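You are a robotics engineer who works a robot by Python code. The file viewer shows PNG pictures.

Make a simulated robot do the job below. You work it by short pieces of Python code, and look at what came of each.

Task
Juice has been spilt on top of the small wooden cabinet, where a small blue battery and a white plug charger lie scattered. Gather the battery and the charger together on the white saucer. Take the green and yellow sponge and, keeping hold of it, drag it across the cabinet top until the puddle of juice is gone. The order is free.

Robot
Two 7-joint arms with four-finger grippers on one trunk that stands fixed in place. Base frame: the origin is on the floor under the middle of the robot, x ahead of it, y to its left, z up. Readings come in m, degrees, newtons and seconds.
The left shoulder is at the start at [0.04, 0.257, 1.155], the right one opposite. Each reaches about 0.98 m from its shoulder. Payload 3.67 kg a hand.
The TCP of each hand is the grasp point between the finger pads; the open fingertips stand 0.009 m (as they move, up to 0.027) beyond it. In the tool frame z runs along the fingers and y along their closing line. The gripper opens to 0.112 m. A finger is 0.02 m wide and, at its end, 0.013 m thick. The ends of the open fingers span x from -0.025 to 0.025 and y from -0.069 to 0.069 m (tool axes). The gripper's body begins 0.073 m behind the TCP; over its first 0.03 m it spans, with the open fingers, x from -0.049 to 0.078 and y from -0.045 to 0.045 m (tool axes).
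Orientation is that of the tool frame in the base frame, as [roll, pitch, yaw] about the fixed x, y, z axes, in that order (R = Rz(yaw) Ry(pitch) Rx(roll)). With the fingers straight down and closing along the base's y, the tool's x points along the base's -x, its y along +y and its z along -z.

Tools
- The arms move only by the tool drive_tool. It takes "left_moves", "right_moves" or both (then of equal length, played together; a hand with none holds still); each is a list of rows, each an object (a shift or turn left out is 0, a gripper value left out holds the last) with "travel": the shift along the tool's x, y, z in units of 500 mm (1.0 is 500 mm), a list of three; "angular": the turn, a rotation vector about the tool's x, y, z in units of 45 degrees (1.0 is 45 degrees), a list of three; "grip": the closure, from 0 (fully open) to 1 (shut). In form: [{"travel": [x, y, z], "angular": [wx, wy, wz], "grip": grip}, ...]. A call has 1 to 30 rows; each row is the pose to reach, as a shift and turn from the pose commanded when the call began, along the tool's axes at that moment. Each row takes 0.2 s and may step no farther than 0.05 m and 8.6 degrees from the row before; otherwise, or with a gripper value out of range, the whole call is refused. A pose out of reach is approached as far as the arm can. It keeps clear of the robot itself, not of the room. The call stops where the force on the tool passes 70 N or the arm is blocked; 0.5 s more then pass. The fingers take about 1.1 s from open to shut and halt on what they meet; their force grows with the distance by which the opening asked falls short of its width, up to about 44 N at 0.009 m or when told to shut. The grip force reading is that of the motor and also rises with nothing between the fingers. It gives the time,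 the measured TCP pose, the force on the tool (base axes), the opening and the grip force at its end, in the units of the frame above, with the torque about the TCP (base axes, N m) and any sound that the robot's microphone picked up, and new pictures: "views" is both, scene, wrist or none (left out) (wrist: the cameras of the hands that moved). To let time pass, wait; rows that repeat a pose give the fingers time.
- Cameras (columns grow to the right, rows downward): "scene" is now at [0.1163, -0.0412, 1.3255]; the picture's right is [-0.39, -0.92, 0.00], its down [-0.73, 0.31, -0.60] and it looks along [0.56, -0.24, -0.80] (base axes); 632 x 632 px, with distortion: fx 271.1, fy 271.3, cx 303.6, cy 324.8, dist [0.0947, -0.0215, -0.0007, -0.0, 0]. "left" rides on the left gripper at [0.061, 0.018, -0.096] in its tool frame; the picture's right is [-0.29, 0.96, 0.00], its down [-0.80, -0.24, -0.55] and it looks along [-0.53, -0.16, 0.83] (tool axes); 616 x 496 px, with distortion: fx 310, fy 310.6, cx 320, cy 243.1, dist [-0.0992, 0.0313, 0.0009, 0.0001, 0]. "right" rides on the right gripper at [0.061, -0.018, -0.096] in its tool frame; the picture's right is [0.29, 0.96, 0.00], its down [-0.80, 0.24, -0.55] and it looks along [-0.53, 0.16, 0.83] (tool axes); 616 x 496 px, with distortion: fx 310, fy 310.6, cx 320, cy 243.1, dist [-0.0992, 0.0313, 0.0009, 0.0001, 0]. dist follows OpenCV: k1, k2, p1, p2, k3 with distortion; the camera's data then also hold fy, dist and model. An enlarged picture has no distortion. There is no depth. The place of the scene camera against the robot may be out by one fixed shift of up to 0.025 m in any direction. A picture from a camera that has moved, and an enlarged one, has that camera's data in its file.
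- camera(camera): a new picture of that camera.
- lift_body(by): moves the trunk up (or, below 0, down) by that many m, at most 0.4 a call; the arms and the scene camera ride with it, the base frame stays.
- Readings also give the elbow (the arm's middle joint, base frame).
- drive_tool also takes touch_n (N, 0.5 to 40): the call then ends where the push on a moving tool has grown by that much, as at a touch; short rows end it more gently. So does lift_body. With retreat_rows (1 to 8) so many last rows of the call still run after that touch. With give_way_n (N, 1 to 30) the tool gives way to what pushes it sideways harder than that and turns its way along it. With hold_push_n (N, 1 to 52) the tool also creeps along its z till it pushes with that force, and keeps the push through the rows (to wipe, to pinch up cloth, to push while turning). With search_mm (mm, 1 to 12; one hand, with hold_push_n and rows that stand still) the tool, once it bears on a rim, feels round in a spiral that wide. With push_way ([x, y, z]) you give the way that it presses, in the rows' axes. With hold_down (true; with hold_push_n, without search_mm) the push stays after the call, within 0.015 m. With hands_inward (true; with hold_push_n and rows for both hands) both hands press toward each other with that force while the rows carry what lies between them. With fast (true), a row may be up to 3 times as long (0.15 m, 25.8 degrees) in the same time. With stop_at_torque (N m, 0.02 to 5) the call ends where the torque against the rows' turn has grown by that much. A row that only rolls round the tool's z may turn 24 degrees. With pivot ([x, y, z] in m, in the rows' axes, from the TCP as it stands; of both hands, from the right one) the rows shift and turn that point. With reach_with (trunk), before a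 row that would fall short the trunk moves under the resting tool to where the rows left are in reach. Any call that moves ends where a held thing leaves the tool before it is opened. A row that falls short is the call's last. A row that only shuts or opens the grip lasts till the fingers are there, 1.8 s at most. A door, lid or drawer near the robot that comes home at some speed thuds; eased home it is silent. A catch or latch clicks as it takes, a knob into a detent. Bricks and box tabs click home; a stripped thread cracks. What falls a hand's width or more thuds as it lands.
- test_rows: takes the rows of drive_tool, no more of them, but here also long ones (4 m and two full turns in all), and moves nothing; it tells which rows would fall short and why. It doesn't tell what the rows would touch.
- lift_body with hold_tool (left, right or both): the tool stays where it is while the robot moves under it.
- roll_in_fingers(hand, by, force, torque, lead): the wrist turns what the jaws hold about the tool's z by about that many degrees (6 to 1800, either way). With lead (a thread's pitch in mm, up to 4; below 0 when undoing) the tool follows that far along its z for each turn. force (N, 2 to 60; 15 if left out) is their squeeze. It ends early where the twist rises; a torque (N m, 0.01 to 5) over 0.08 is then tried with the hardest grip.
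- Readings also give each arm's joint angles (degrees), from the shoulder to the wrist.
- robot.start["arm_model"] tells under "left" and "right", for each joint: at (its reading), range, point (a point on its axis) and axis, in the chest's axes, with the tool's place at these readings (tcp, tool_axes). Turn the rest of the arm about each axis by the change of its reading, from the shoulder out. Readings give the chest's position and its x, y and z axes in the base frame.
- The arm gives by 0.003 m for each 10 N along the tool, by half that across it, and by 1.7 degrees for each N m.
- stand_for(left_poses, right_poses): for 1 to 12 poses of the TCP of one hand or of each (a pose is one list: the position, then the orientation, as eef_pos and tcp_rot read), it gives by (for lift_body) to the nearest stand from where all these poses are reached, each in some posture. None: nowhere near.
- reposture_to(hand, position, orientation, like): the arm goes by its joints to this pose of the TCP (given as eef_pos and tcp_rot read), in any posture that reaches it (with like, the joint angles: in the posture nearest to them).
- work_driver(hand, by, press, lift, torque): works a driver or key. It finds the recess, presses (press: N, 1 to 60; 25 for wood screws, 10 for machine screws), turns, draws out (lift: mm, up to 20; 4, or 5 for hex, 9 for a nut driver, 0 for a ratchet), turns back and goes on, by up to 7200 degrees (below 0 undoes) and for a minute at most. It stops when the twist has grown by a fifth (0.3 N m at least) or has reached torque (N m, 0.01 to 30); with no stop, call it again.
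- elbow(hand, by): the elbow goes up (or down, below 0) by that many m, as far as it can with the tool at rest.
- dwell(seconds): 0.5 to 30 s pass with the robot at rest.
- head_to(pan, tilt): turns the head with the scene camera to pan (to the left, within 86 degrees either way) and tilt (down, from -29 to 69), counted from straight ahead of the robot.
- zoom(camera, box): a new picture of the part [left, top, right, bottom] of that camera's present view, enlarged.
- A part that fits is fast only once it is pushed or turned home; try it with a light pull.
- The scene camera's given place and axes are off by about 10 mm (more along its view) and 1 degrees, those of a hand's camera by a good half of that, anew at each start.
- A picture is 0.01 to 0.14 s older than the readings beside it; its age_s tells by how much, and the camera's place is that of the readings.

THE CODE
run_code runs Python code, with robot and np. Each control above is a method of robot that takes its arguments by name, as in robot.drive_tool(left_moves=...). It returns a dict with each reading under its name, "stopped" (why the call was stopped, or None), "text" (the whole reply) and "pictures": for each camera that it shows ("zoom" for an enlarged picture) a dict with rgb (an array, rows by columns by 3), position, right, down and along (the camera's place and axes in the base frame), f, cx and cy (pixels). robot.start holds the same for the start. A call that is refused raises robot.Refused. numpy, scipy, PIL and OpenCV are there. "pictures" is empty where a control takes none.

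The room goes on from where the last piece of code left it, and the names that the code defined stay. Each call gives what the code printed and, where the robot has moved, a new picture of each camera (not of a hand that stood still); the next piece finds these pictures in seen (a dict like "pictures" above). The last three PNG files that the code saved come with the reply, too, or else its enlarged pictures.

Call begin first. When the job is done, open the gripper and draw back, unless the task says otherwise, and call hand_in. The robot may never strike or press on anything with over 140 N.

Request:
begin()

```text
The code runs in /workdir/runs/start0.
t: 0.0
left_eef_pos: [0.508, 0.0104, 1.0314]
left_tcp_rot: [180.0, 0.0, 180.0]
left_contact_force: [-0.5, -0.3, -0.8]
left_wrist_torque: [-0.01, -0.02, 0.02]
left_width: 0.112
left_grip_force: 0.0
left_joint angles: [82.0, 23.1, -67.4, 100.2, -94.3, 110.2, -105.2]
left_elbow: [0.3728, 0.3673, 1.1225]
right_eef_pos: [0.4283, -0.4311, 1.1037]
right_tcp_rot: [179.8, -0.1, 180.0]
right_contact_force: [0.1, 0.7, 0.1]
right_wrist_torque: [-0.02, 0.0, 0.02]
right_width: 0.112
right_grip_force: 0.1
right_joint angles: [6.2, 109.2, 9.5, 115.9, 114.1, -95.1, 27.6]
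right_elbow: [0.0596, -0.5852, 1.2759]
trunk travel left (down, up): [-0.275, 0.239]
chest position: [0.0044, -0.0021, 1.1533]
chest axes: [[1.0, 0.0, -0.004], [0.0, 1.0, 0.0017], [0.004, -0.0017, 1.0]]
head pan, tilt: [-23.2, 52.6]
at 0 s; pictures: scene, right, left
```

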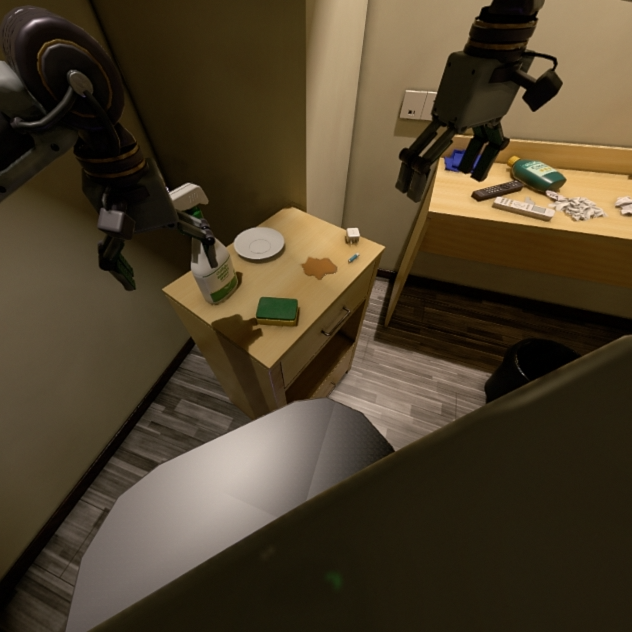

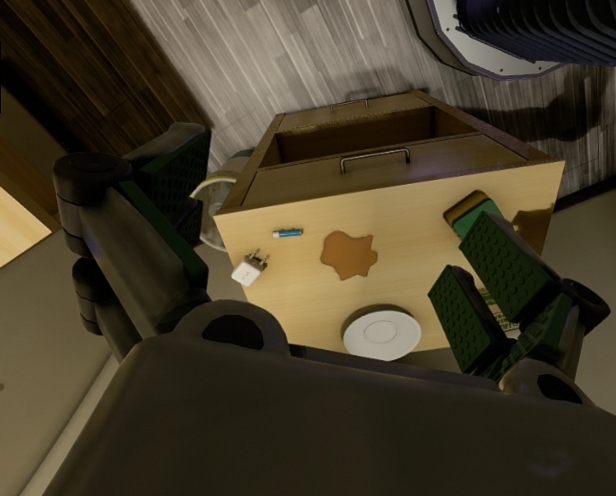

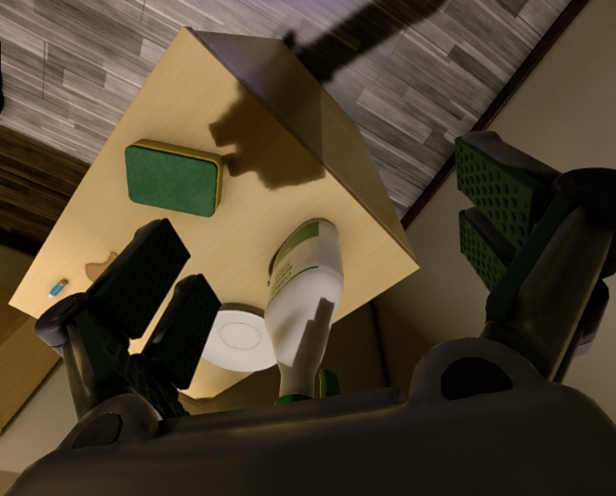

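```python
import numpy as np, cv2
from PIL import Image
s=robot.start
print(s.keys())
for k,p in s['pictures'].items():
    print(k,{a:(b if a!='rgb' else b.shape) for a,b in p.items()})
print(s['arm_model'])
z=robot.zoom(camera='scene',box=[150,170,400,420])
print({a:(b if a!='rgb' else b.shape) for a,b in z['pictures']['zoom'].items()})
```

```text
dict_keys(['stopped', 'text', 't', 'left_eef_pos', 'left_tcp_rot', 'left_contact_force', 'left_wrist_torque', 'left_width', 'left_grip_force', 'left_joint angles', 'left_elbow', 'right_eef_pos', 'right_tcp_rot', 'right_contact_force', 'right_wrist_torque', 'right_width', 'right_grip_force', 'right_joint angles', 'right_elbow', 'trunk travel left (down, up)', 'chest position', 'chest axes', 'head pan, tilt', 'pictures', 'arm_model'])
scene {'position': array([ 0.1163, -0.0412,  1.3255]), 'right': array([-0.3937, -0.9192,  0.    ]), 'down': array([-0.7323,  0.3136, -0.6045]), 'along': array([ 0.5556, -0.238 , -0.7966]), 'f': 271.1, 'cx': 303.6, 'cy': 324.8, 'fy': 271.3, 'dist': array([ 0.0947, -0.0215, -0.0007, -0.    ,  0.    ]), 'model': 'radial', 'age_s': 0.025, 'rgb': (632, 632, 3)}
right {'position': array([ 0.3675, -0.4498,  1.1982]), 'right': array([-0.2883,  0.9575,  0.0022]), 'down': array([0.7981, 0.239 , 0.5531]), 'along': array([ 0.5291,  0.1612, -0.8331]), 'f': 310.0, 'cx': 320.0, 'cy': 243.1, 'fy': 310.6, 'dist': array([-0.0992,  0.0313,  0.0009,  0.0001,  0.    ]), 'model': 'radial', 'age_s': 0.044, 'rgb': (496, 616, 3)}
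left {'position': array([0.4479, 0.0294, 1.1296]), 'right': array([2.880e-01, 9.576e-01, 1.000e-04]), 'down': array([ 0.7977, -0.24  ,  0.5532]), 'along': array([ 0.5298, -0.1593, -0.833 ]), 'f': 310.0, 'cx': 320.0, 'cy': 243.1, 'fy': 310.6, 'dist': array([-0.0992,  0.0313,  0.0009,  0.0001,  0.    ]), 'model': 'radial', 'age_s': 0.042, 'rgb': (496, 616, 3)}
{'left': {'at': [82.01, 23.15, -67.43, 100.2, -94.33, 110.24, -105.2], 'range': [[-66.0, 170.0], [-23.0, 147.0], [-147.0, 147.0], [2.0, 144.0], [-164.0, 164.0], [-115.0, 115.0], [-172.0, 172.0]], 'point': [[0.0354, 0.183, 0.0008], [0.0354, 0.2585, 0.0006], [0.1314, 0.2999, -0.0125], [0.3689, 0.3691, -0.0325], [0.4314, 0.2611, 0.0101], [0.4976, 0.0153, 0.1051], [0.498, 0.0152, 0.0501]], 'axis': [[0.0, -1.0, 0.0017], [0.1351, 0.0017, 0.9908], [-0.9111, -0.3929, 0.1249], [0.0247, -0.3544, -0.9348], [-0.2437, 0.9047, -0.3495], [0.9649, 0.2625, 0.0067], [-0.0075, 0.0018, 1.0]], 'slides': [False, False, False, False, False, False, False], 'tcp': [0.4993, 0.0149, -0.1164], 'tool_axes': [[-1.0, -0.0004, -0.0075], [-0.0004, 1.0, -0.0018], [0.0075, -0.0018, -1.0]]}, 'right': {'at': [6.23, 109.21, 9.46, 115.93, 114.11, -95.14, 27.61], 'range': [[-66.0, 170.0], [-23.0, 147.0], [-147.0, 147.0], [2.0, 144.0], [-164.0, 164.0], [-115.0, 115.0], [-172.0, 172.0]], 'point': [[0.0354, -0.1791, 0.0014], [0.0354, -0.2546, 0.0015], [0.0315, -0.3541, 0.0361], [0.0535, -0.5846, 0.1255], [0.1788, -0.5522, 0.1509], [0.4184, -0.4268, 0.1767], [0.4188, -0.4269, 0.1217]], 'axis': [[0.0, -1.0, 0.0017], [-0.9936, -0.0002, -0.1126], [-0.037, -0.9438, 0.3285], [-0.2682, 0.326, 0.9065], [0.8819, 0.4617, 0.0949], [0.4634, -0.8861, 0.0053], [0.0071, -0.0022, -1.0]], 'slides': [False, False, False, False, False, False, False], 'tcp': [0.42, -0.4272, -0.0448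], 'tool_axes': [[-1.0, 0.0, -0.0071], [0.0, 1.0, -0.0022], [0.0071, -0.0022, -1.0]]}}
{'position': array([ 0.1163, -0.0412,  1.3255]), 'right': array([-0.3937, -0.9192,  0.    ]), 'down': array([-0.7323,  0.3136, -0.6045]), 'along': array([ 0.5556, -0.238 , -0.7966]), 'f': 700.2, 'cx': 386.0, 'cy': 388.5, 'age_s': 0.025, 'rgb': (632, 632, 3)}
at 0 s; pictures: 002_zoom.png
```

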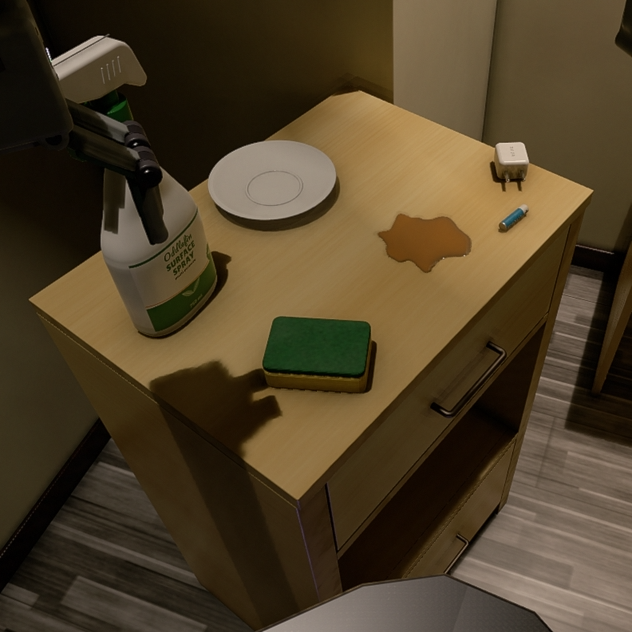

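```python
from scipy.spatial.transform import Rotation as Rot
def ray(p,u,v):
    if 'dist' in p and p['dist'] is not None:
        K=np.array([[p['f'],0,p['cx']],[0,p.get('fy',p['f']),p['cy']],[0,0,1.]])
        x,y=cv2.undistortPointsIter(np.array([[[u,v]]],float),K,np.array(p['dist'],float),None,None,(3,100,1e-9))[0,0]
    else:
        x=(u-p['cx'])/p['f'];y=(v-p['cy'])/p['f']
    d=x*np.array(p['right'])+y*np.array(p['down'])+np.array(p['along'])
    return np.array(p['position'],float),d/np.linalg.norm(d)
def onz(p,u,v,z):
    o,d=ray(p,u,v); return o+d*(z-o[2])/d[2]
def tri(obs):
    A=np.zeros((3,3));b=np.zeros(3);rs=[]
    for p,u,v in obs:
        o,d=ray(p,u,v);M=np.eye(3)-np.outer(d,d);A+=M;b+=M@o;rs.append((o,M))
    X=np.linalg.solve(A,b)
    return X,[float(np.linalg.norm(M@(X-o))) for o,M in rs]
def proj(p,X):
    d=np.array(X)-p['position'];c=np.array([d@p['right'],d@p['down'],d@p['along']])
    if 'dist' in p:
        K=np.array([[p['f'],0,p['cx']],[0,p.get('fy',p['f']),p['cy']],[0,0,1.]])
        return cv2.projectPoints(c[None],np.zeros(3),np.zeros(3),K,np.array(p['dist'],float))[0][0,0]
    return np.array([p['cx']+p['f']*c[0]/c[2],p['cy']+p['f']*c[1]/c[2]])
np.set_printoptions(precision=4,suppress=True)
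ZS=z['pictures']['zoom']
ZR=robot.zoom(camera='right',box=[200,130,580,400])['pictures']['zoom']
ZL=robot.zoom(camera='left',box=[0,10,440,400])['pictures']['zoom']
print(ZR['rgb'].shape,ZL['rgb'].shape)
```

```text
(500, 616, 3) (500, 616, 3)
at 0 s; pictures: 003_zoom.png, 004_zoom.png
```

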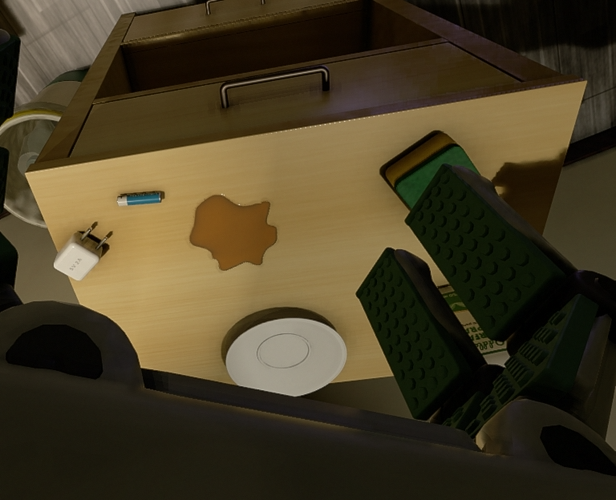

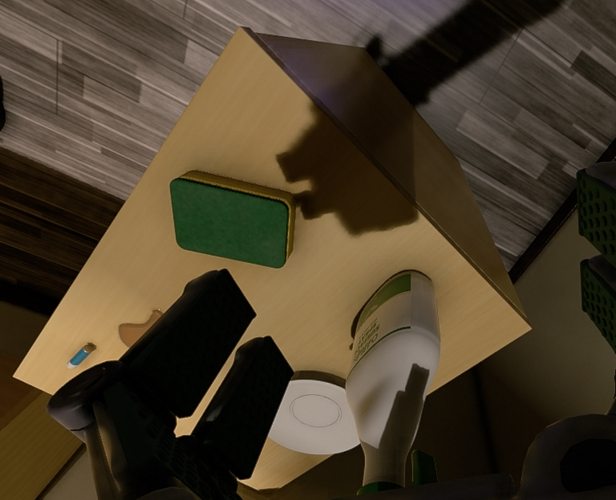

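```python
pts={
'cornerNear':[(ZS,299,500),(ZR,587,80),(ZL,242,27)],
'cornerRight':[(ZS,593,190),(ZR,26,172),(ZL,13,376)],
'cornerLeft':[(ZS,29,300),(ZL,532,327)],
'battery':[(ZS,513.5,217.5),(ZR,141,199),(ZL,81,355)],
'charger':[(ZS,512,153),(ZR,75,262)],
'saucer':[(ZS,275,187),(ZR,283,350),(ZL,315,410)],
'sponge':[(ZS,317,346),(ZL,231,223)],
'puddle':[(ZS,427,241),(ZR,232,232)],
}
for k,o in pts.items():
    print(k,*tri(o))
    if len(o)==3: print('   hands only',*tri(o[1:]))
```

```text
cornerNear [ 0.3965 -0.0848  0.8008] [0.0057695879480697265, 0.005741714176653188, 0.0017809139304163632]
   hands only [ 0.3936 -0.0845  0.7955] [0.0019053147358386632, 0.00190531473583851]
cornerRight [ 0.6223 -0.5277  0.8142] [0.017232454663940973, 0.012675558965385041, 0.00596918808258619]
   hands only [ 0.6194 -0.5362  0.803 ] [0.002290598092520332, 0.0022905980925201227]
cornerLeft [0.7096 0.0866 0.824 ] [0.005546936512627642, 0.005546936512627662]
battery [ 0.6176 -0.4193  0.8152] [0.015032249628809337, 0.01055721737970231, 0.005312498720094815]
   hands only [ 0.6142 -0.4248  0.8068] [0.0016075159619831647, 0.0016075159619832256]
charger [ 0.7126 -0.4684  0.8241] [0.014642675047848821, 0.014642675047848904]
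saucer [ 0.7844 -0.1991  0.8095] [0.014456242087314346, 0.010063214512670374, 0.00552580593254281]
   hands only [ 0.7804 -0.2045  0.8054] [0.003046980804882191, 0.003046980804882141]
sponge [ 0.5143 -0.1438  0.8501] [0.0018340370554826384, 0.001834037055482621]
puddle [ 0.638  -0.3204  0.8036] [0.010340154396799046, 0.010340154396799077]
at 0 s; pictures: none, as the robot has not moved
```

```python
S=robot.start['pictures']['scene'];PL=robot.start['pictures']['left'];PR=robot.start['pictures']['right']
print('baseboard',onz(S,5,592,0),onz(S,193,343,0),onz(PL,405,225,0),onz(PL,585,5,0))
print('back corner',onz(ZS,360,91,0.8),onz(ZS,330,97,0.8), onz(ZL,532,327,0.8),onz(ZL,270,490,0.8))
print('bottle base',onz(ZS,170,335,0.8),onz(ZL,412,270,0.8))
for n,(u,v) in dict(a=(171,181),b=(290,200),c=(287,268),d=(177,249)).items(): print('sponge',onz(ZL,u,v,0.835))
for n,(u,v) in dict(a=(274,317),b=(372,322),c=(366,378),d=(262,372)).items(): print('sponge S',onz(ZS,u,v,0.835))
z1=robot.zoom(camera='right',box=[215,205,395,305])
z2=robot.zoom(camera='scene',box=[290,200,395,305])
z3=robot.zoom(camera='scene',box=[100,20,400,320])
```

```text
baseboard [0.4066 0.9132 0.    ] [1.1705 0.2    0.    ] [1.182  0.1853 0.    ] [0.5626 0.8413 0.    ]
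back corner [ 0.9744 -0.3694  0.8   ] [ 0.9764 -0.3257  0.8   ] [0.7323 0.0855 0.8   ] [ 0.9493 -0.3649  0.8   ]
bottle base [ 0.6296 -0.0261  0.8   ] [ 0.6227 -0.0234  0.8   ]
sponge [ 0.4722 -0.1774  0.835 ]
sponge [ 0.5132 -0.0942  0.835 ]
sponge [ 0.5694 -0.1261  0.835 ]
sponge [ 0.5243 -0.21    0.835 ]
sponge S [ 0.5791 -0.1233  0.835 ]
sponge S [ 0.5364 -0.2067  0.835 ]
sponge S [ 0.4762 -0.176   0.835 ]
sponge S [ 0.5192 -0.093   0.835 ]
at 0 s; pictures: 005_zoom.png, 006_zoom.png, 007_zoom.png
```

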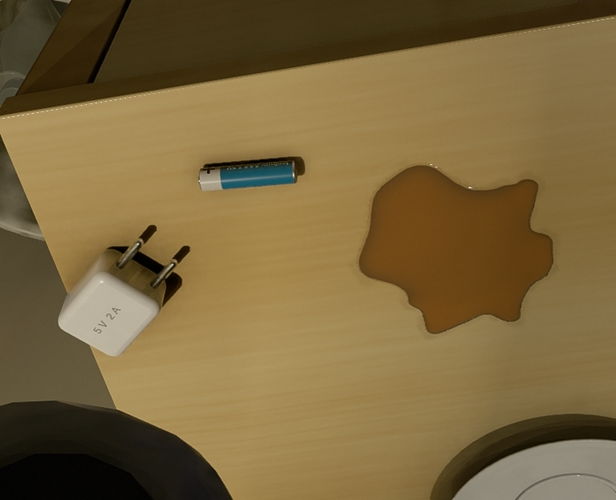

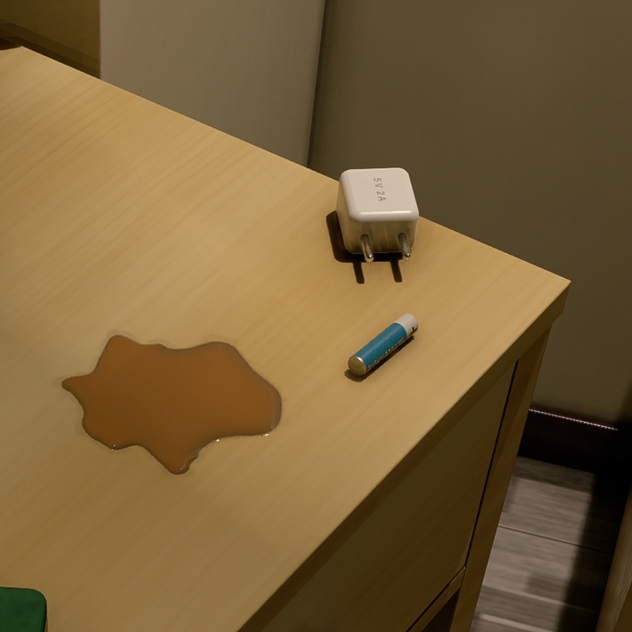

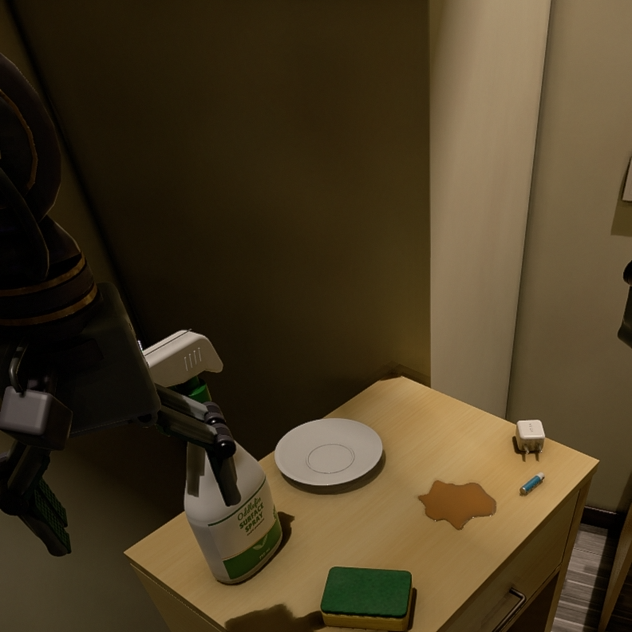

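```python
ST=dict(robot.start)
def upd(r):
    for k,v in r.items():
        if k not in('pictures','text'): ST[k]=v
    return r
def pose(h):
    return np.array(ST[h+'_eef_pos'],float),Rot.from_euler('xyz',ST[h+'_tcp_rot'],degrees=True)
def Rd(yaw,tilt=0,tdir=0):
    # fingers down; yaw = heading of the tool's -x (0: camera on robot side). tilt: fingers lean toward heading tdir
    R=Rot.from_euler('z',yaw,degrees=True)*Rot.from_euler('xyz',[180,0,180],degrees=True)
    if tilt:
        a=np.radians(tdir);ax=np.array([np.sin(a),-np.cos(a),0])
        R=Rot.from_rotvec(ax*np.radians(tilt))*R
    return R
def mkrows(h,wps,step=0.025,astep=6,grip=None,hold=0):
    p0,R0=pose(h);rows=[];pp,Rp=p0,R0
    for p,R in wps:
        p=np.array(p,float);R=Rp if R is None else R
        rv=(Rp.inv()*R).as_rotvec()
        n=max(1,int(np.ceil(np.linalg.norm(p-pp)/step-1e-6)),int(np.ceil(np.degrees(np.linalg.norm(rv))/astep-1e-6)))
        for i in range(1,n+1):
            q=pp+(p-pp)*i/n;Q=Rp*Rot.from_rotvec(rv*i/n)
            row={'travel':(R0.inv().apply(q-p0)/0.5).tolist(),'angular':(np.degrees((R0.inv()*Q).as_rotvec())/45).tolist()}
            if grip is not None: row['grip']=grip
            rows.append(row)
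        pp,Rp=p,R
    rows+= [dict(rows[-1]) for _ in range(hold)]
    return rows
def show(h,r=None):
    print('t',ST['t'],h,'pos',ST[h+'_eef_pos'],'rot',ST[h+'_tcp_rot'],'F',ST[h+'_contact_force'],'T',ST[h+'_wrist_torque'],'w',ST[h+'_width'],'gf',ST[h+'_grip_force'],'q',ST[h+'_joint angles'],'stopped',ST.get('stopped'))
def go(h,p,R=None,step=0.025,astep=6,grip=None,hold=0,via=(),**kw):
    rows=mkrows(h,list(via)+[(p,R)],step,astep,grip,hold)
    assert len(rows)<=30,len(rows)
    r=upd(robot.drive_tool(**{h+'_moves':rows},**kw));show(h)
    return r
def test(h,wps):
    r=robot.test_rows(**{h+'_moves':mkrows(h,wps,step=0.05,astep=8.5)[:30]});print(r['text']);return r
def grip(h,g,n=1):
    r=upd(robot.drive_tool(**{h+'_moves':[{'grip':g}]*n}));show(h);return r
for X in [(0.614,-0.425,0.82),(0.70,-0.47,0.82),(0.78,-0.2,0.84)]:
    for yaw in [0,-30,-60]:
        print(X,yaw,robot.stand_for(right_poses=[list(X)+Rd(yaw).as_euler('xyz',degrees=True).tolist()])['text'])
test('right',[((0.60,-0.44,1.0),Rd(0))])
```

```text
(0.614, -0.425, 0.82) 0 by: 0.0
(0.614, -0.425, 0.82) -30 by: 0.0
(0.614, -0.425, 0.82) -60 by: 0.0
(0.7, -0.47, 0.82) 0 by: -0.1
(0.7, -0.47, 0.82) -30 by: -0.1
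(0.7, -0.47, 0.82) -60 by: -0.1
(0.78, -0.2, 0.84) 0 by: None
(0.78, -0.2, 0.84) -30 by: None
(0.78, -0.2, 0.84) -60 by: None
every row is in reach
at 0 s; pictures: scene
```

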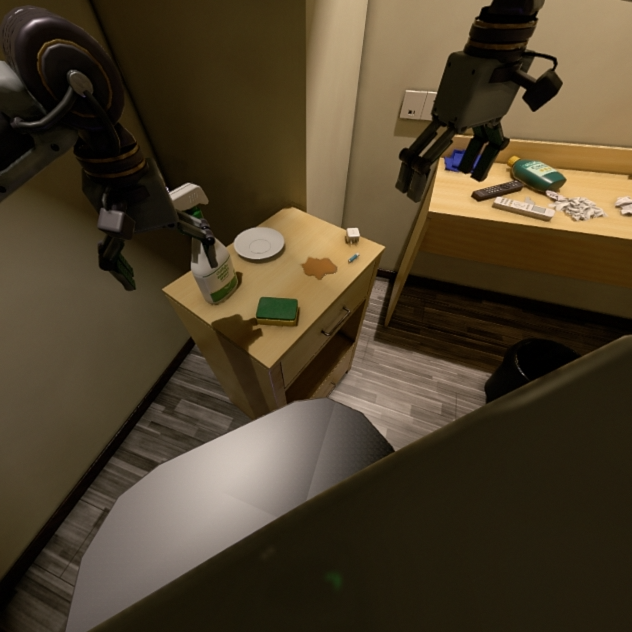

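```python
def sf(h,X,R): return robot.stand_for(**{h+'_poses':[list(X)+R.as_euler('xyz',degrees=True).tolist()]})['by']
for X in [(0.78,-0.2,0.84),(0.76,-0.22,0.84),(0.78,-0.2,0.92),(0.70,-0.47,0.82),(0.70,-0.47,0.92)]:
    print(X,[(t,sf('right',X,Rd(0,t,0))) for t in [0,3,5,8,10,15,20]])
print(Rd(0,10,0).apply([0,0,1]))
```

```text
(0.78, -0.2, 0.84) [(0, None), (3, None), (5, None), (8, -0.1), (10, -0.1), (15, -0.1), (20, -0.1)]
(0.76, -0.22, 0.84) [(0, None), (3, 0.0), (5, 0.0), (8, -0.1), (10, -0.1), (15, -0.1), (20, -0.1)]
(0.78, -0.2, 0.92) [(0, None), (3, None), (5, None), (8, 0.0), (10, 0.0), (15, 0.0), (20, 0.0)]
(0.7, -0.47, 0.82) [(0, -0.1), (3, -0.1), (5, -0.1), (8, -0.1), (10, -0.1), (15, -0.1), (20, -0.1)]
(0.7, -0.47, 0.92) [(0, 0.0), (3, 0.0), (5, 0.0), (8, 0.0), (10, 0.0), (15, 0.0), (20, 0.0)]
[ 0.1736  0.     -0.9848]
at 0 s; pictures: scene
```

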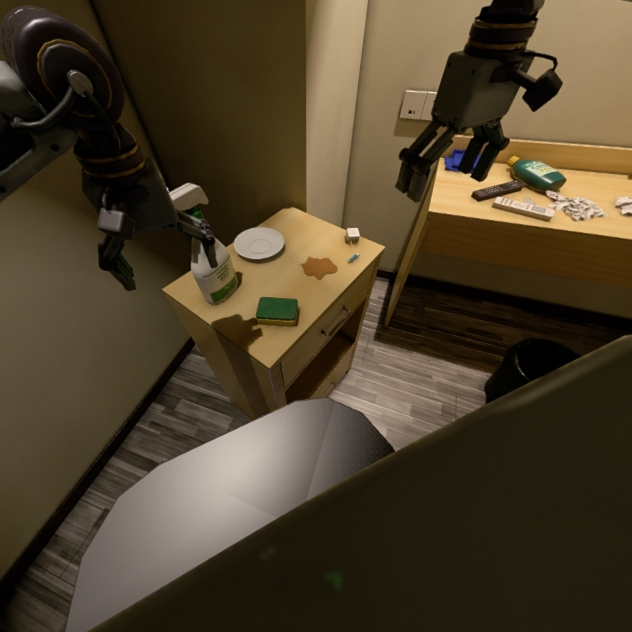

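```python
test('left',[((0.42,0.10,1.10),Rd(0)),((0.40,0.22,1.14),Rd(0))])
r=go('left',(0.40,0.22,1.14),Rd(0),via=[((0.43,0.08,1.09),Rd(0))])
r=go('right',(0.60,-0.44,1.02),Rd(0))
print(ST['left_elbow'],ST['right_elbow'],ST['chest position'])
```

```text
every row is in reach
t 3.5 left pos [0.3971, 0.2223, 1.1426] rot [180.0, -0.1, 180.0] F [0.4, -0.5, 0.0] T [0.02, 0.01, -0.03] w 0.112 gf 0.0 q [105.7, 62.1, -73.8, 123.7, -66.1, 110.2, -113.0] stopped None
t 5.6 right pos [0.5997, -0.4392, 1.0193] rot [179.9, -0.3, -180.0] F [0.1, 0.4, -0.5] T [0.02, -0.01, 0.0] w 0.112 gf 0.0 q [-38.2, 130.3, 27.3, 86.7, 122.8, -75.9, 15.1] stopped None
[0.2224, 0.5557, 1.2158] [0.2114, -0.5162, 1.3238] [0.0053, -0.0008, 1.1563]
at 6 s; pictures: scene, right, left
```

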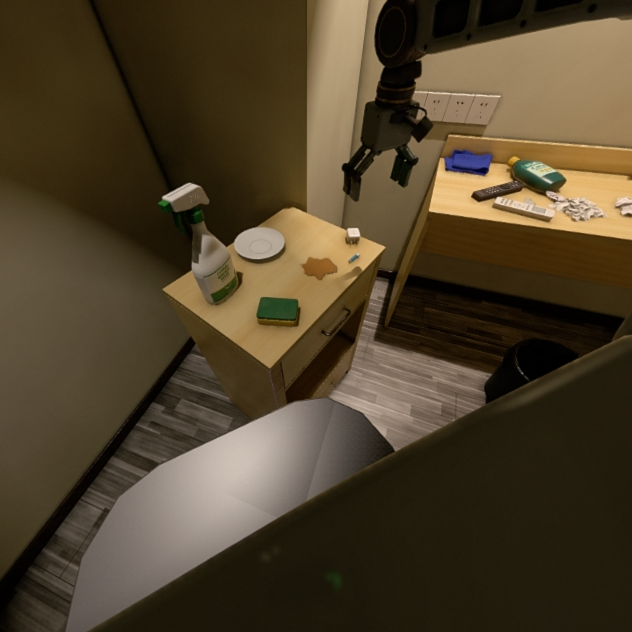

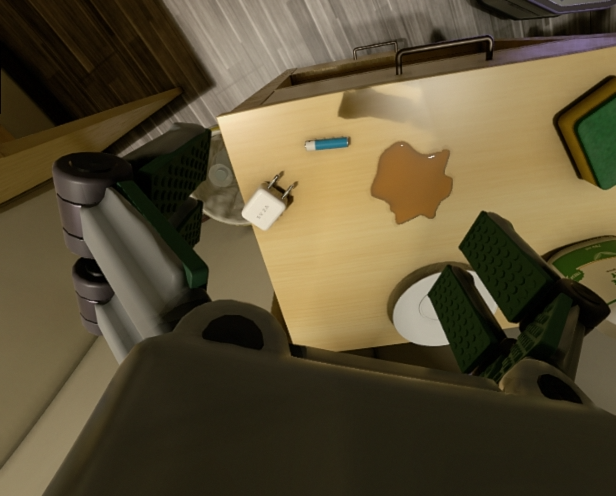

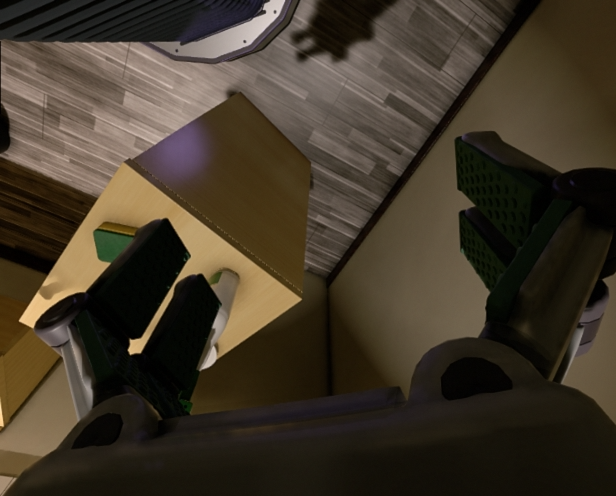

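```python
A1=robot.zoom(camera='right',box=[205,100,385,246])['pictures']['zoom']
F1=seen['right']
r=upd(robot.lift_body(by=-0.09));show('right');show('left')
A2=robot.zoom(camera='right',box=[170,120,430,330])['pictures']['zoom']
```

```text
t 7.2 right pos [0.6003, -0.4396, 0.9315] rot [-179.9, -0.1, -180.0] F [-0.9, -0.8, 0.6] T [-0.01, 0.0, 0.0] w 0.112 gf 0.2 q [-37.8, 130.6, 26.9, 86.8, 122.9, -75.5, 15.1] stopped None
t 7.2 left pos [0.3989, 0.2229, 1.0529] rot [180.0, 0.0, 180.0] F [0.2, 0.7, -0.5] T [-0.01, 0.0, -0.02] w 0.112 gf 0.0 q [107.0, 62.2, -75.0, 123.7, -65.7, 109.7, -113.1] stopped None
at 7 s; pictures: scene, right, left, 059_zoom.png, 061_zoom.png
```

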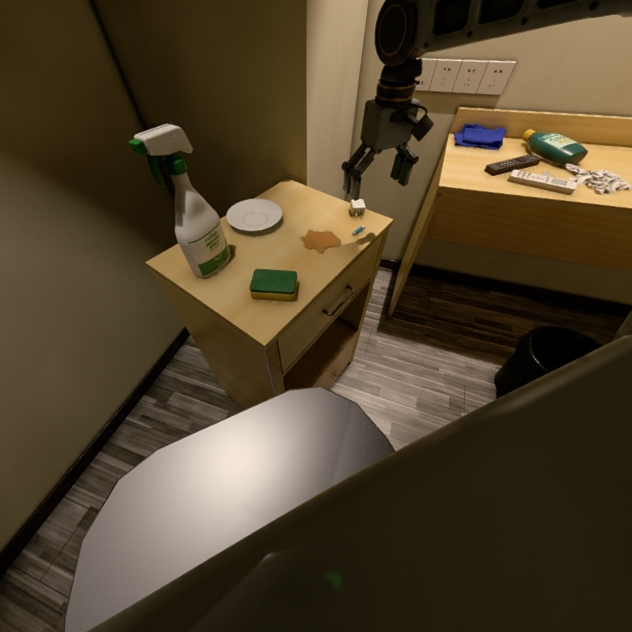

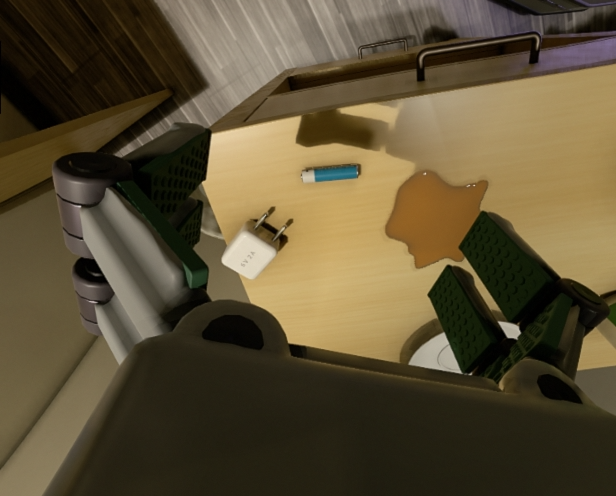

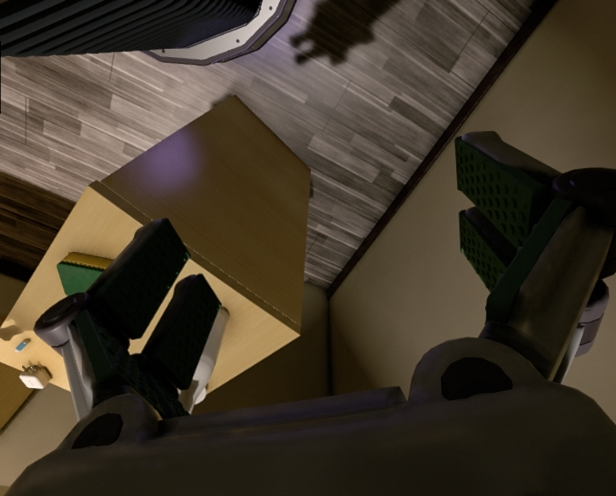

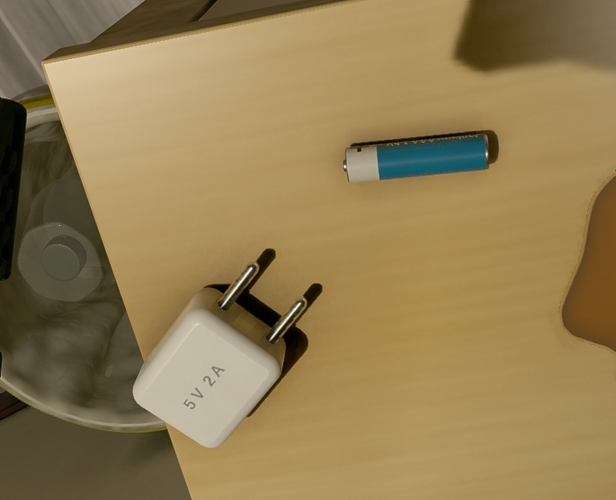

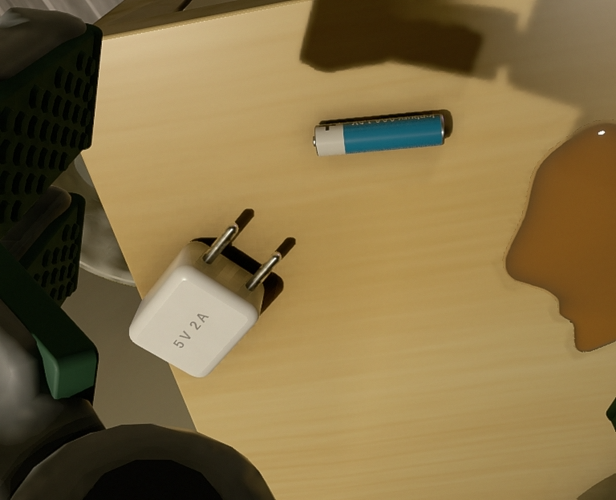

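```python
A0=z1['pictures']['zoom']
P={'bat+':[(A0,198,180),(A1,344,166),(A2,313,141.5)],
'bat-':[(A0,297,172),(A1,488,152),(A2,444.5,130)],
'band':[(A0,220,179),(A1,378,163),(A2,344,139)],
'prongL':[(A0,141,241),(A1,255,267),(A2,236,228)],
'prongR':[(A0,175,262),(A1,303,302),(A2,279,256)],
'text2':[(A0,110,317),(A1,210,381),(A2,197,325)],
'corner':[(ZR,26,172),(A1,42,62)],
}
for k,o in P.items(): print(k,*tri(o))
for n,(u,v) in dict(a=(187,264),b=(262,311),c=(201,381),d=(126,335)).items(): print(n,onz(A2,u,v,0.828))
```

```text
bat+ [ 0.6307 -0.4461  0.7928] [0.0005782718935113762, 0.0005163933467283349, 0.0010726414670211095]
bat- [ 0.6134 -0.4044  0.7937] [0.0004253124742265111, 0.0010051317178884165, 0.0012825339460613653]
band [ 0.6261 -0.4365  0.795 ] [0.0008275668752416185, 0.0005326001633291974, 0.0012664872566757377]
prongL [ 0.6703 -0.4651  0.795 ] [0.0003703204494028106, 0.0008206008587928604, 0.0011899564304608569]
prongR [ 0.6769 -0.4472  0.7963] [0.0004988201896289304, 0.0007588864827487302, 0.001242182254073339]
text2 [ 0.7075 -0.4706  0.8095] [0.0005502589503027799, 0.0006219506465856908, 0.001166809230520663]
corner [ 0.63   -0.5413  0.7824] [0.0010591044525078365, 0.0010591044525078185]
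a [ 0.6694 -0.4756  0.828 ]
b [ 0.6807 -0.4481  0.828 ]
c [ 0.7178 -0.4627  0.828 ]
d [ 0.7045 -0.4915  0.828 ]
at 7 s; pictures: none, as the robot has not moved
```

```python
CAL=[]  # (picture, tcp pos, tcp rot)
pA0=(np.array(robot.start['right_eef_pos']),Rot.from_euler('xyz',robot.start['right_tcp_rot'],degrees=True))
pA1=(np.array([0.5997,-0.4392,1.0193]),Rot.from_euler('xyz',[179.9,-0.3,-180],degrees=True))
pA2=pose('right')
def zoomat(h,X,half=90):
    p=robot.camera(camera=h)['pictures'][h]
    u,v=proj(p,X)
    u=np.clip(u,half,616-half);v=np.clip(v,half*.81,496-half*.81)
    return robot.zoom(camera=h,box=[int(u-half),int(v-half*.81),int(u+half),int(v+half*.81)])['pictures']['zoom']
test('right',[((0.63,-0.41,0.93),Rd(-67.5))])
r=go('right',(0.63,-0.40,0.93),Rd(-67.5),hold=2)
A3=zoomat('right',(0.66,-0.445,0.8),130);pA3=pose('right')
```

```text
every row is in reach
t 10.8 right pos [0.6286, -0.4002, 0.9304] rot [179.7, 0.3, 112.6] F [0.7, 0.0, 1.6] T [0.03, -0.02, 0.0] w 0.112 gf 0.0 q [-43.4, 135.8, 31.6, 82.9, 124.8, -74.8, 84.8] stopped None
at 11 s; pictures: scene, right, 066_zoom.png
```

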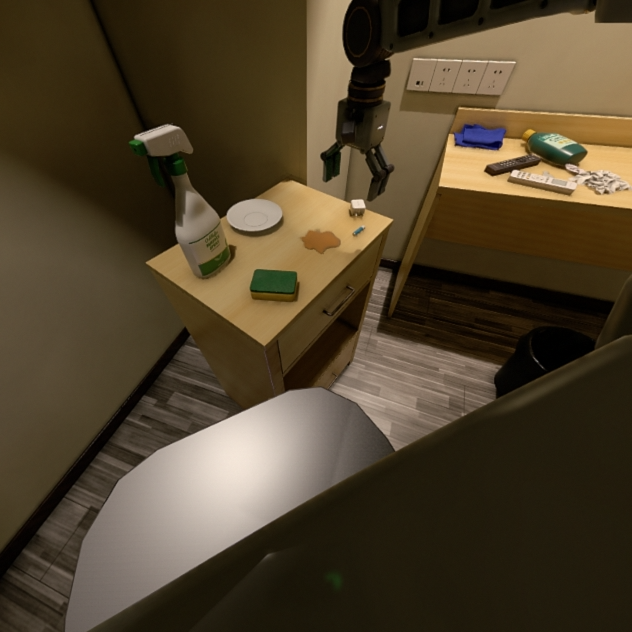

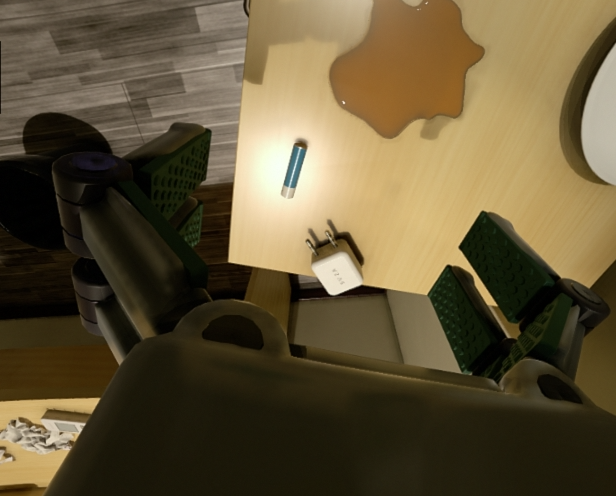

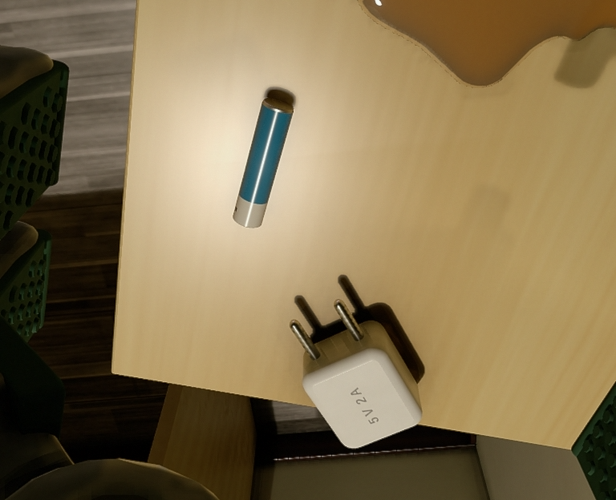

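```python
r=go('right',(0.64,-0.47,0.92),Rd(40),hold=2)
A4=zoomat('right',(0.66,-0.45,0.8),140);pA4=pose('right')
r=go('right',(0.73,-0.26,0.93),Rd(10,12,10),hold=2)
B1=zoomat('right',(0.79,-0.205,0.8),130);pB1=pose('right')
```

```text
t 14.9 right pos [0.6394, -0.4705, 0.9187] rot [-180.0, -0.2, -140.1] F [0.4, -0.2, 0.3] T [0.01, -0.02, 0.0] w 0.112 gf 0.1 q [-52.4, 128.1, 42.8, 74.8, 115.5, -81.5, -28.3] stopped None
t 17.6 right pos [0.7297, -0.2575, 0.9322] rot [180.0, 11.9, -169.8] F [0.0, -0.2, -0.2] T [0.02, 0.0, -0.02] w 0.112 gf 0.0 q [-60.2, 146.5, 53.0, 72.2, 115.6, -69.2, 18.9] stopped None
at 18 s; pictures: scene, right, 070_zoom.png, 073_zoom.png
```

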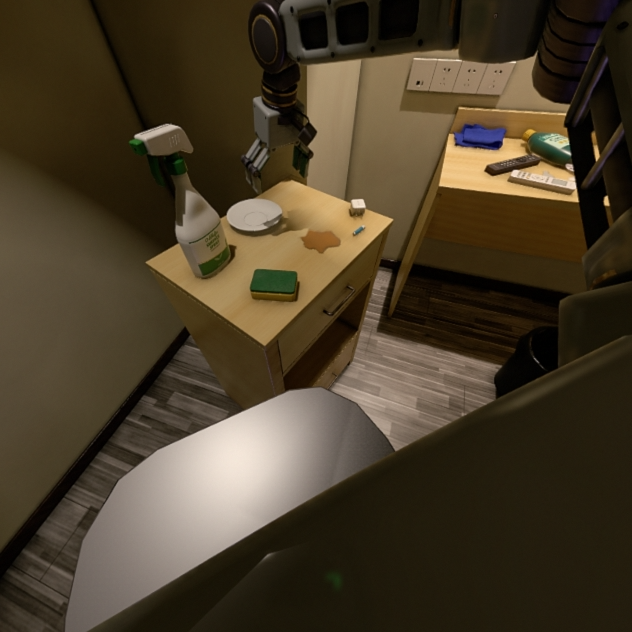

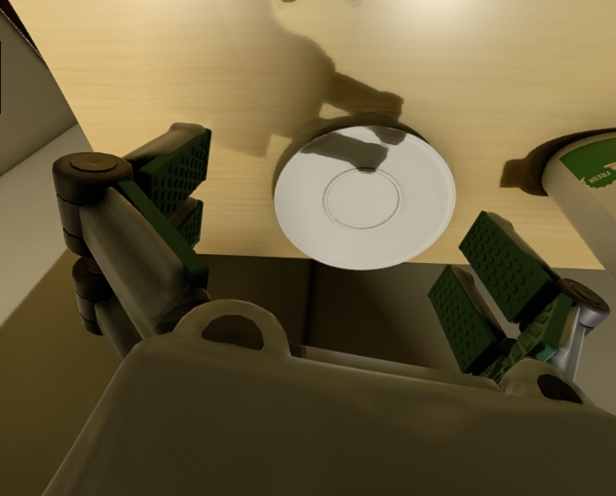

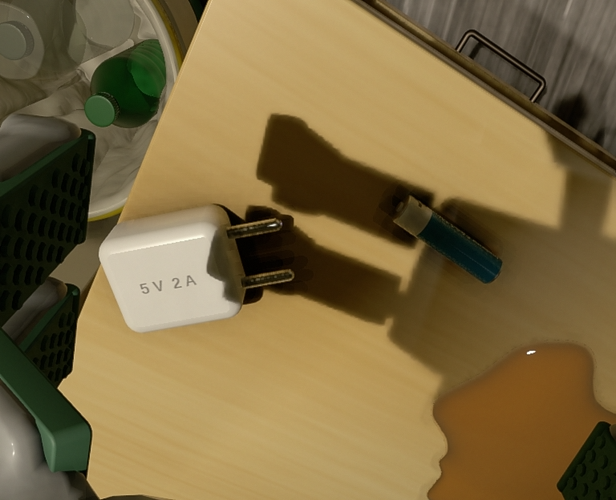

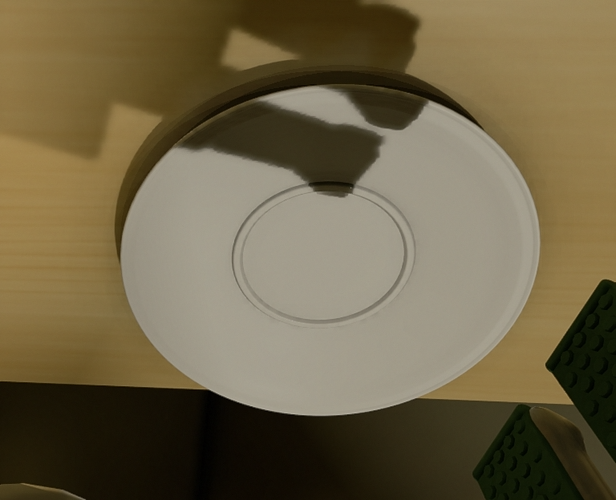

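```python
from scipy.optimize import least_squares
P={
'bat-':[(A0,297,172),(A1,488,152),(A2,444.5,130),(A3,279,104),(A4,496,272)],
'band':[(A0,220,179),(A1,378,163),(A2,344,139),(A3,253,199),(A4,426,223)],
'prongL':[(A0,141,241),(A1,255,267),(A2,236,228),(A3,294,324),(A4,279,223)],
'prongR':[(A0,175,262),(A1,303,302),(A2,279,256),(A3,338,304),(A4,291,274)],
'text2':[(A0,111,317),(A1,210,381),(A2,197,326),(A3,361,402),(A4,177,283)],
'corner':[(ZR,26,172),(A1,42,62),(A3,112,373)],
'saucer':[(ZR,283,350),(B1,323.5,254)],
}
def corr(p,c):
    q=dict(p);M=np.array([p['right'],p['down'],p['along']]).T
    q['position']=np.array(p['position'])+M@c[:3]
    M2=M@Rot.from_rotvec(c[3:]).as_matrix()
    q['right'],q['down'],q['along']=M2.T
    return q
keys=list(P)
def res(x):
    c=x[:6];out=list(c[:3]/0.005)+list(c[3:]/np.radians(0.6))
    for i,k in enumerate(keys):
        X=x[6+3*i:9+3*i]
        for p,u,v in P[k]:
            q=corr(p,c);sig=p['f']*0.0025
            out+=list((proj(q,X)-[u,v])/sig)
    return np.array(out)
x0=np.r_[np.zeros(6),np.concatenate([tri(P[k])[0] for k in keys])]
print('before',np.sqrt(np.mean(res(x0)**2)))
so=least_squares(res,x0);CR=so.x[:6]
print('after',np.sqrt(np.mean(so.fun**2)),CR[:3],np.degrees(CR[3:]))
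cov=np.linalg.inv(so.jac.T@so.jac);sd=np.sqrt(np.diag(cov));print(sd[:3],np.degrees(sd[3:6]))
for i,k in enumerate(keys): print(k,so.x[6+3*i:9+3*i],sd[6+3*i:9+3*i],tri([(corr(p,CR),u,v) for p,u,v in P[k]])[1])
```

```text
before 4.1744771230700435
after 0.7285318332395258 [-0.0091 -0.0055 -0.0028] [-0.0508  0.263   0.6576]
[0.0007 0.0029 0.0042] [0.1408 0.1247 0.2693]
bat- [ 0.611  -0.4118  0.7893] [0.0005 0.0005 0.0053] [0.0005565283651291048, 0.00046741744318618434, 0.001170335397939315, 0.0003970154075784279, 0.0005942166188743614]
band [ 0.6236 -0.4442  0.7902] [0.0005 0.0004 0.0053] [0.0011066148060614506, 0.00014089612784959387, 0.0007882469094733588, 0.0005535739224650567, 0.00036680428937739133]
prongL [ 0.666  -0.4742  0.7942] [0.0006 0.0005 0.0053] [0.0004117668868699083, 0.0001646989275849884, 0.0012444939778724438, 0.0006059890713773677, 0.0007736250261042777]
prongR [ 0.6734 -0.4563  0.7946] [0.0006 0.0005 0.0053] [0.00036579711524956115, 0.00010976800023268675, 0.0011835068893691653, 0.0006118565600940909, 0.0006477510787955594]
text2 [ 0.7046 -0.4801  0.807 ] [0.0008 0.0006 0.0053] [0.0004590216526330588, 0.0002225143185624367, 0.0011357219463320673, 0.0006383837724404876, 0.0008688202127507982]
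corner [ 0.6249 -0.5495  0.7819] [0.001  0.0011 0.0055] [0.0012181378073774021, 0.0009071180912922264, 0.0003472811830892821]
saucer [ 0.7873 -0.2059  0.7929] [0.005  0.0033 0.0098] [0.0006857493572699116, 0.0006857493572698509]
at 18 s; pictures: none, as the robot has not moved
```

```python
r=go('right',(0.705,-0.385,0.88),Rd(-67.5),hold=1,grip=0.73)
C1=robot.camera(camera='right')['pictures']['right'];pC1=pose('right')
r=go('right',(0.705,-0.385,0.845),Rd(-67.5),hold=1)
r=go('right',(0.705,-0.385,0.795),Rd(-67.5),step=0.002,touch_n=3)
print(r['text'])
```

```text
t 20.8 right pos [0.7036, -0.3858, 0.8785] rot [-179.9, -0.4, 112.1] F [-0.4, -0.3, -0.2] T [-0.01, 0.0, 0.01] w 0.0303 gf 0.1 q [-61.5, 144.0, 41.5, 63.2, 125.3, -75.6, 80.5] stopped None
t 21.7 right pos [0.7059, -0.3836, 0.8455] rot [179.9, 0.0, 112.7] F [-0.6, 0.9, 0.6] T [0.02, -0.01, 0.0] w 0.0303 gf 0.0 q [-64.3, 144.1, 41.2, 63.4, 124.6, -72.2, 80.4] stopped None
t 24.6 right pos [0.7086, -0.3839, 0.8273] rot [179.9, 0.0, 112.7] F [-0.3, 0.1, 2.0] T [0.01, 0.07, -0.01] w 0.0303 gf 0.0 q [-65.8, 144.3, 41.1, 63.2, 124.4, -70.8, 80.4] stopped stopped in row 12 (right hand): the force on the tool changed by as much as was asked; the commanded pose now lies on the row's line, as far along as the tool got
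t: 24.6
left_eef_pos: [0.3999, 0.2219, 1.0513]
left_tcp_rot: [180.0, -0.1, 180.0]
left_contact_force: [0.5, -0.3, 0.2]
left_wrist_torque: [-0.01, 0.02, -0.03]
left_width: 0.112
left_grip_force: 0.1
left_joint angles: [106.9, 62.2, -75.0, 123.8, -65.8, 109.7, -113.1]
left_elbow: [0.2186, 0.5535, 1.1289]
right_eef_pos: [0.7086, -0.3839, 0.8273]
right_tcp_rot: [179.9, 0.0, 112.7]
right_contact_force: [-0.3, 0.1, 2.0]
right_wrist_torque: [0.01, 0.07, -0.01]
right_width: 0.0303
right_grip_force: 0.0
right_joint angles: [-65.8, 144.3, 41.1, 63.2, 124.4, -70.8, 80.4]
right_elbow: [0.3196, -0.4435, 1.1654]
right joints allow a turn about the tool's z of: [90.0, -250.0]
trunk travel left (down, up): [-0.185, 0.329]
chest position: [0.0056, 0.0003, 1.0647]
chest axes: [[1.0, -0.0001, -0.0045], [0.0001, 1.0, 0.0], [0.0045, 0.0, 1.0]]
head pan, tilt: [-23.2, 52.6]
stopped in row 12 (right hand): the force on the tool changed by as much as was asked; the commanded pose now lies on the row's line, as far along as the tool got
at 25 s; pictures: scene, right
```

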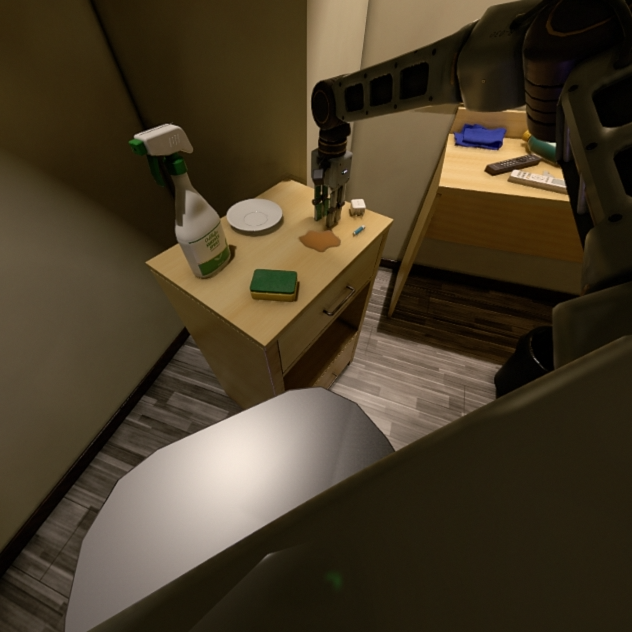

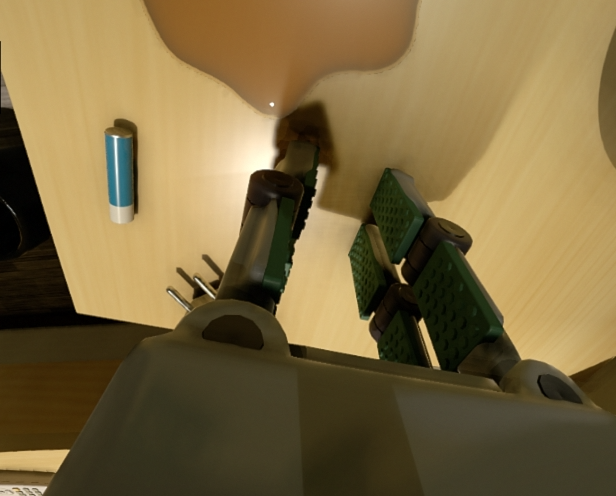

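```python
r=upd(robot.dwell(seconds=0.5));show('right')
p,R=pose('right')
r=go('right',p+[0,0,-0.025],R,step=0.001,touch_n=6)
r=upd(robot.dwell(seconds=0.5));show('right')
```

```text
t 25.1 right pos [0.7085, -0.3839, 0.8273] rot [179.9, 0.0, 112.7] F [0.3, 1.4, 1.6] T [-0.02, 0.0, -0.01] w 0.0303 gf 0.0 q [-65.8, 144.3, 41.1, 63.3, 124.5, -70.8, 80.4] stopped None
t 26.7 right pos [0.7085, -0.3843, 0.8273] rot [180.0, 0.0, 112.6] F [-0.2, 1.2, 1.9] T [-0.01, 0.02, 0.02] w 0.0303 gf 0.0 q [-65.8, 144.2, 41.1, 63.2, 124.4, -70.8, 80.4] stopped stopped in row 6 (right hand): the force on the tool changed by as much as was asked; the commanded pose now lies on the row's line, as far along as the tool got
t 27.2 right pos [0.7066, -0.3849, 0.8277] rot [-179.9, 0.0, 112.6] F [-0.5, 0.3, 1.4] T [-0.02, 0.03, -0.02] w 0.0303 gf 0.1 q [-65.9, 144.3, 41.1, 63.0, 124.5, -70.9, 80.2] stopped None
at 27 s; pictures: scene
```

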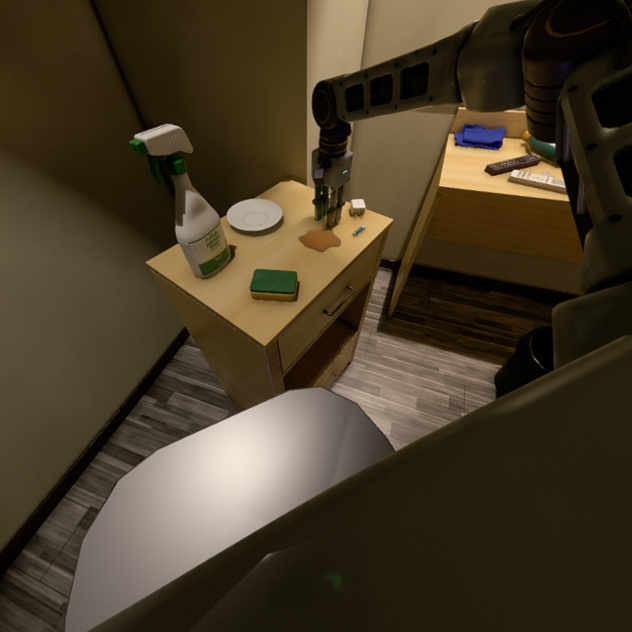

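```python
T1=robot.zoom(camera='right',box=[250,90,470,330])['pictures']['zoom'];pT1=pose('right')
T2=robot.zoom(camera='right',box=[40,90,300,330])['pictures']['zoom']
print({a:b for a,b in T1.items() if a!='rgb'})
p,R=pT1
for x in [0.025,0.005,-0.005,-0.025]:
    for y in [-0.015,0.015]:
        X=p+R.apply([x,y,0.026]);print(x,y,proj(T1,X),proj(corr(T1,CR),X))
r=go('right',p+[0,0,0.05],R)
```

```text
{'position': array([ 0.6651, -0.3362,  0.924 ]), 'right': array([0.7728, 0.6347, 0.0004]), 'down': array([ 0.5285, -0.6438,  0.5534]), 'along': array([ 0.3516, -0.4275, -0.8329]), 'f': 622.4, 'cx': 222.6, 'cy': 321.2, 'age_s': 0.046}
0.025 -0.015 [191.5449 127.0229] [233.216 158.272]
0.025 0.015 [334.1059 169.847 ] [371.2108 197.5079]
0.005 -0.015 [166.8221 217.6813] [206.3612 244.8293]
0.005 0.015 [299.2363 253.984 ] [334.8814 278.0132]
-0.005 -0.015 [155.8897 257.7705] [194.4532 283.2109]
-0.005 0.015 [283.7482 291.3553] [318.7015 313.8676]
-0.025 -0.015 [136.3715 329.3435] [173.143  351.8973]
-0.025 0.015 [255.9912 358.3303] [289.6375 378.2731]
t 28.1 right pos [0.7058, -0.3839, 0.8759] rot [179.9, -0.1, 112.7] F [-0.3, -0.6, 0.8] T [0.03, 0.01, 0.0] w 0.0303 gf 0.1 q [-61.9, 144.0, 41.7, 63.1, 124.9, -75.2, 80.1] stopped None
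at 28 s; pictures: scene, right, 084_zoom.png, 085_zoom.png
```

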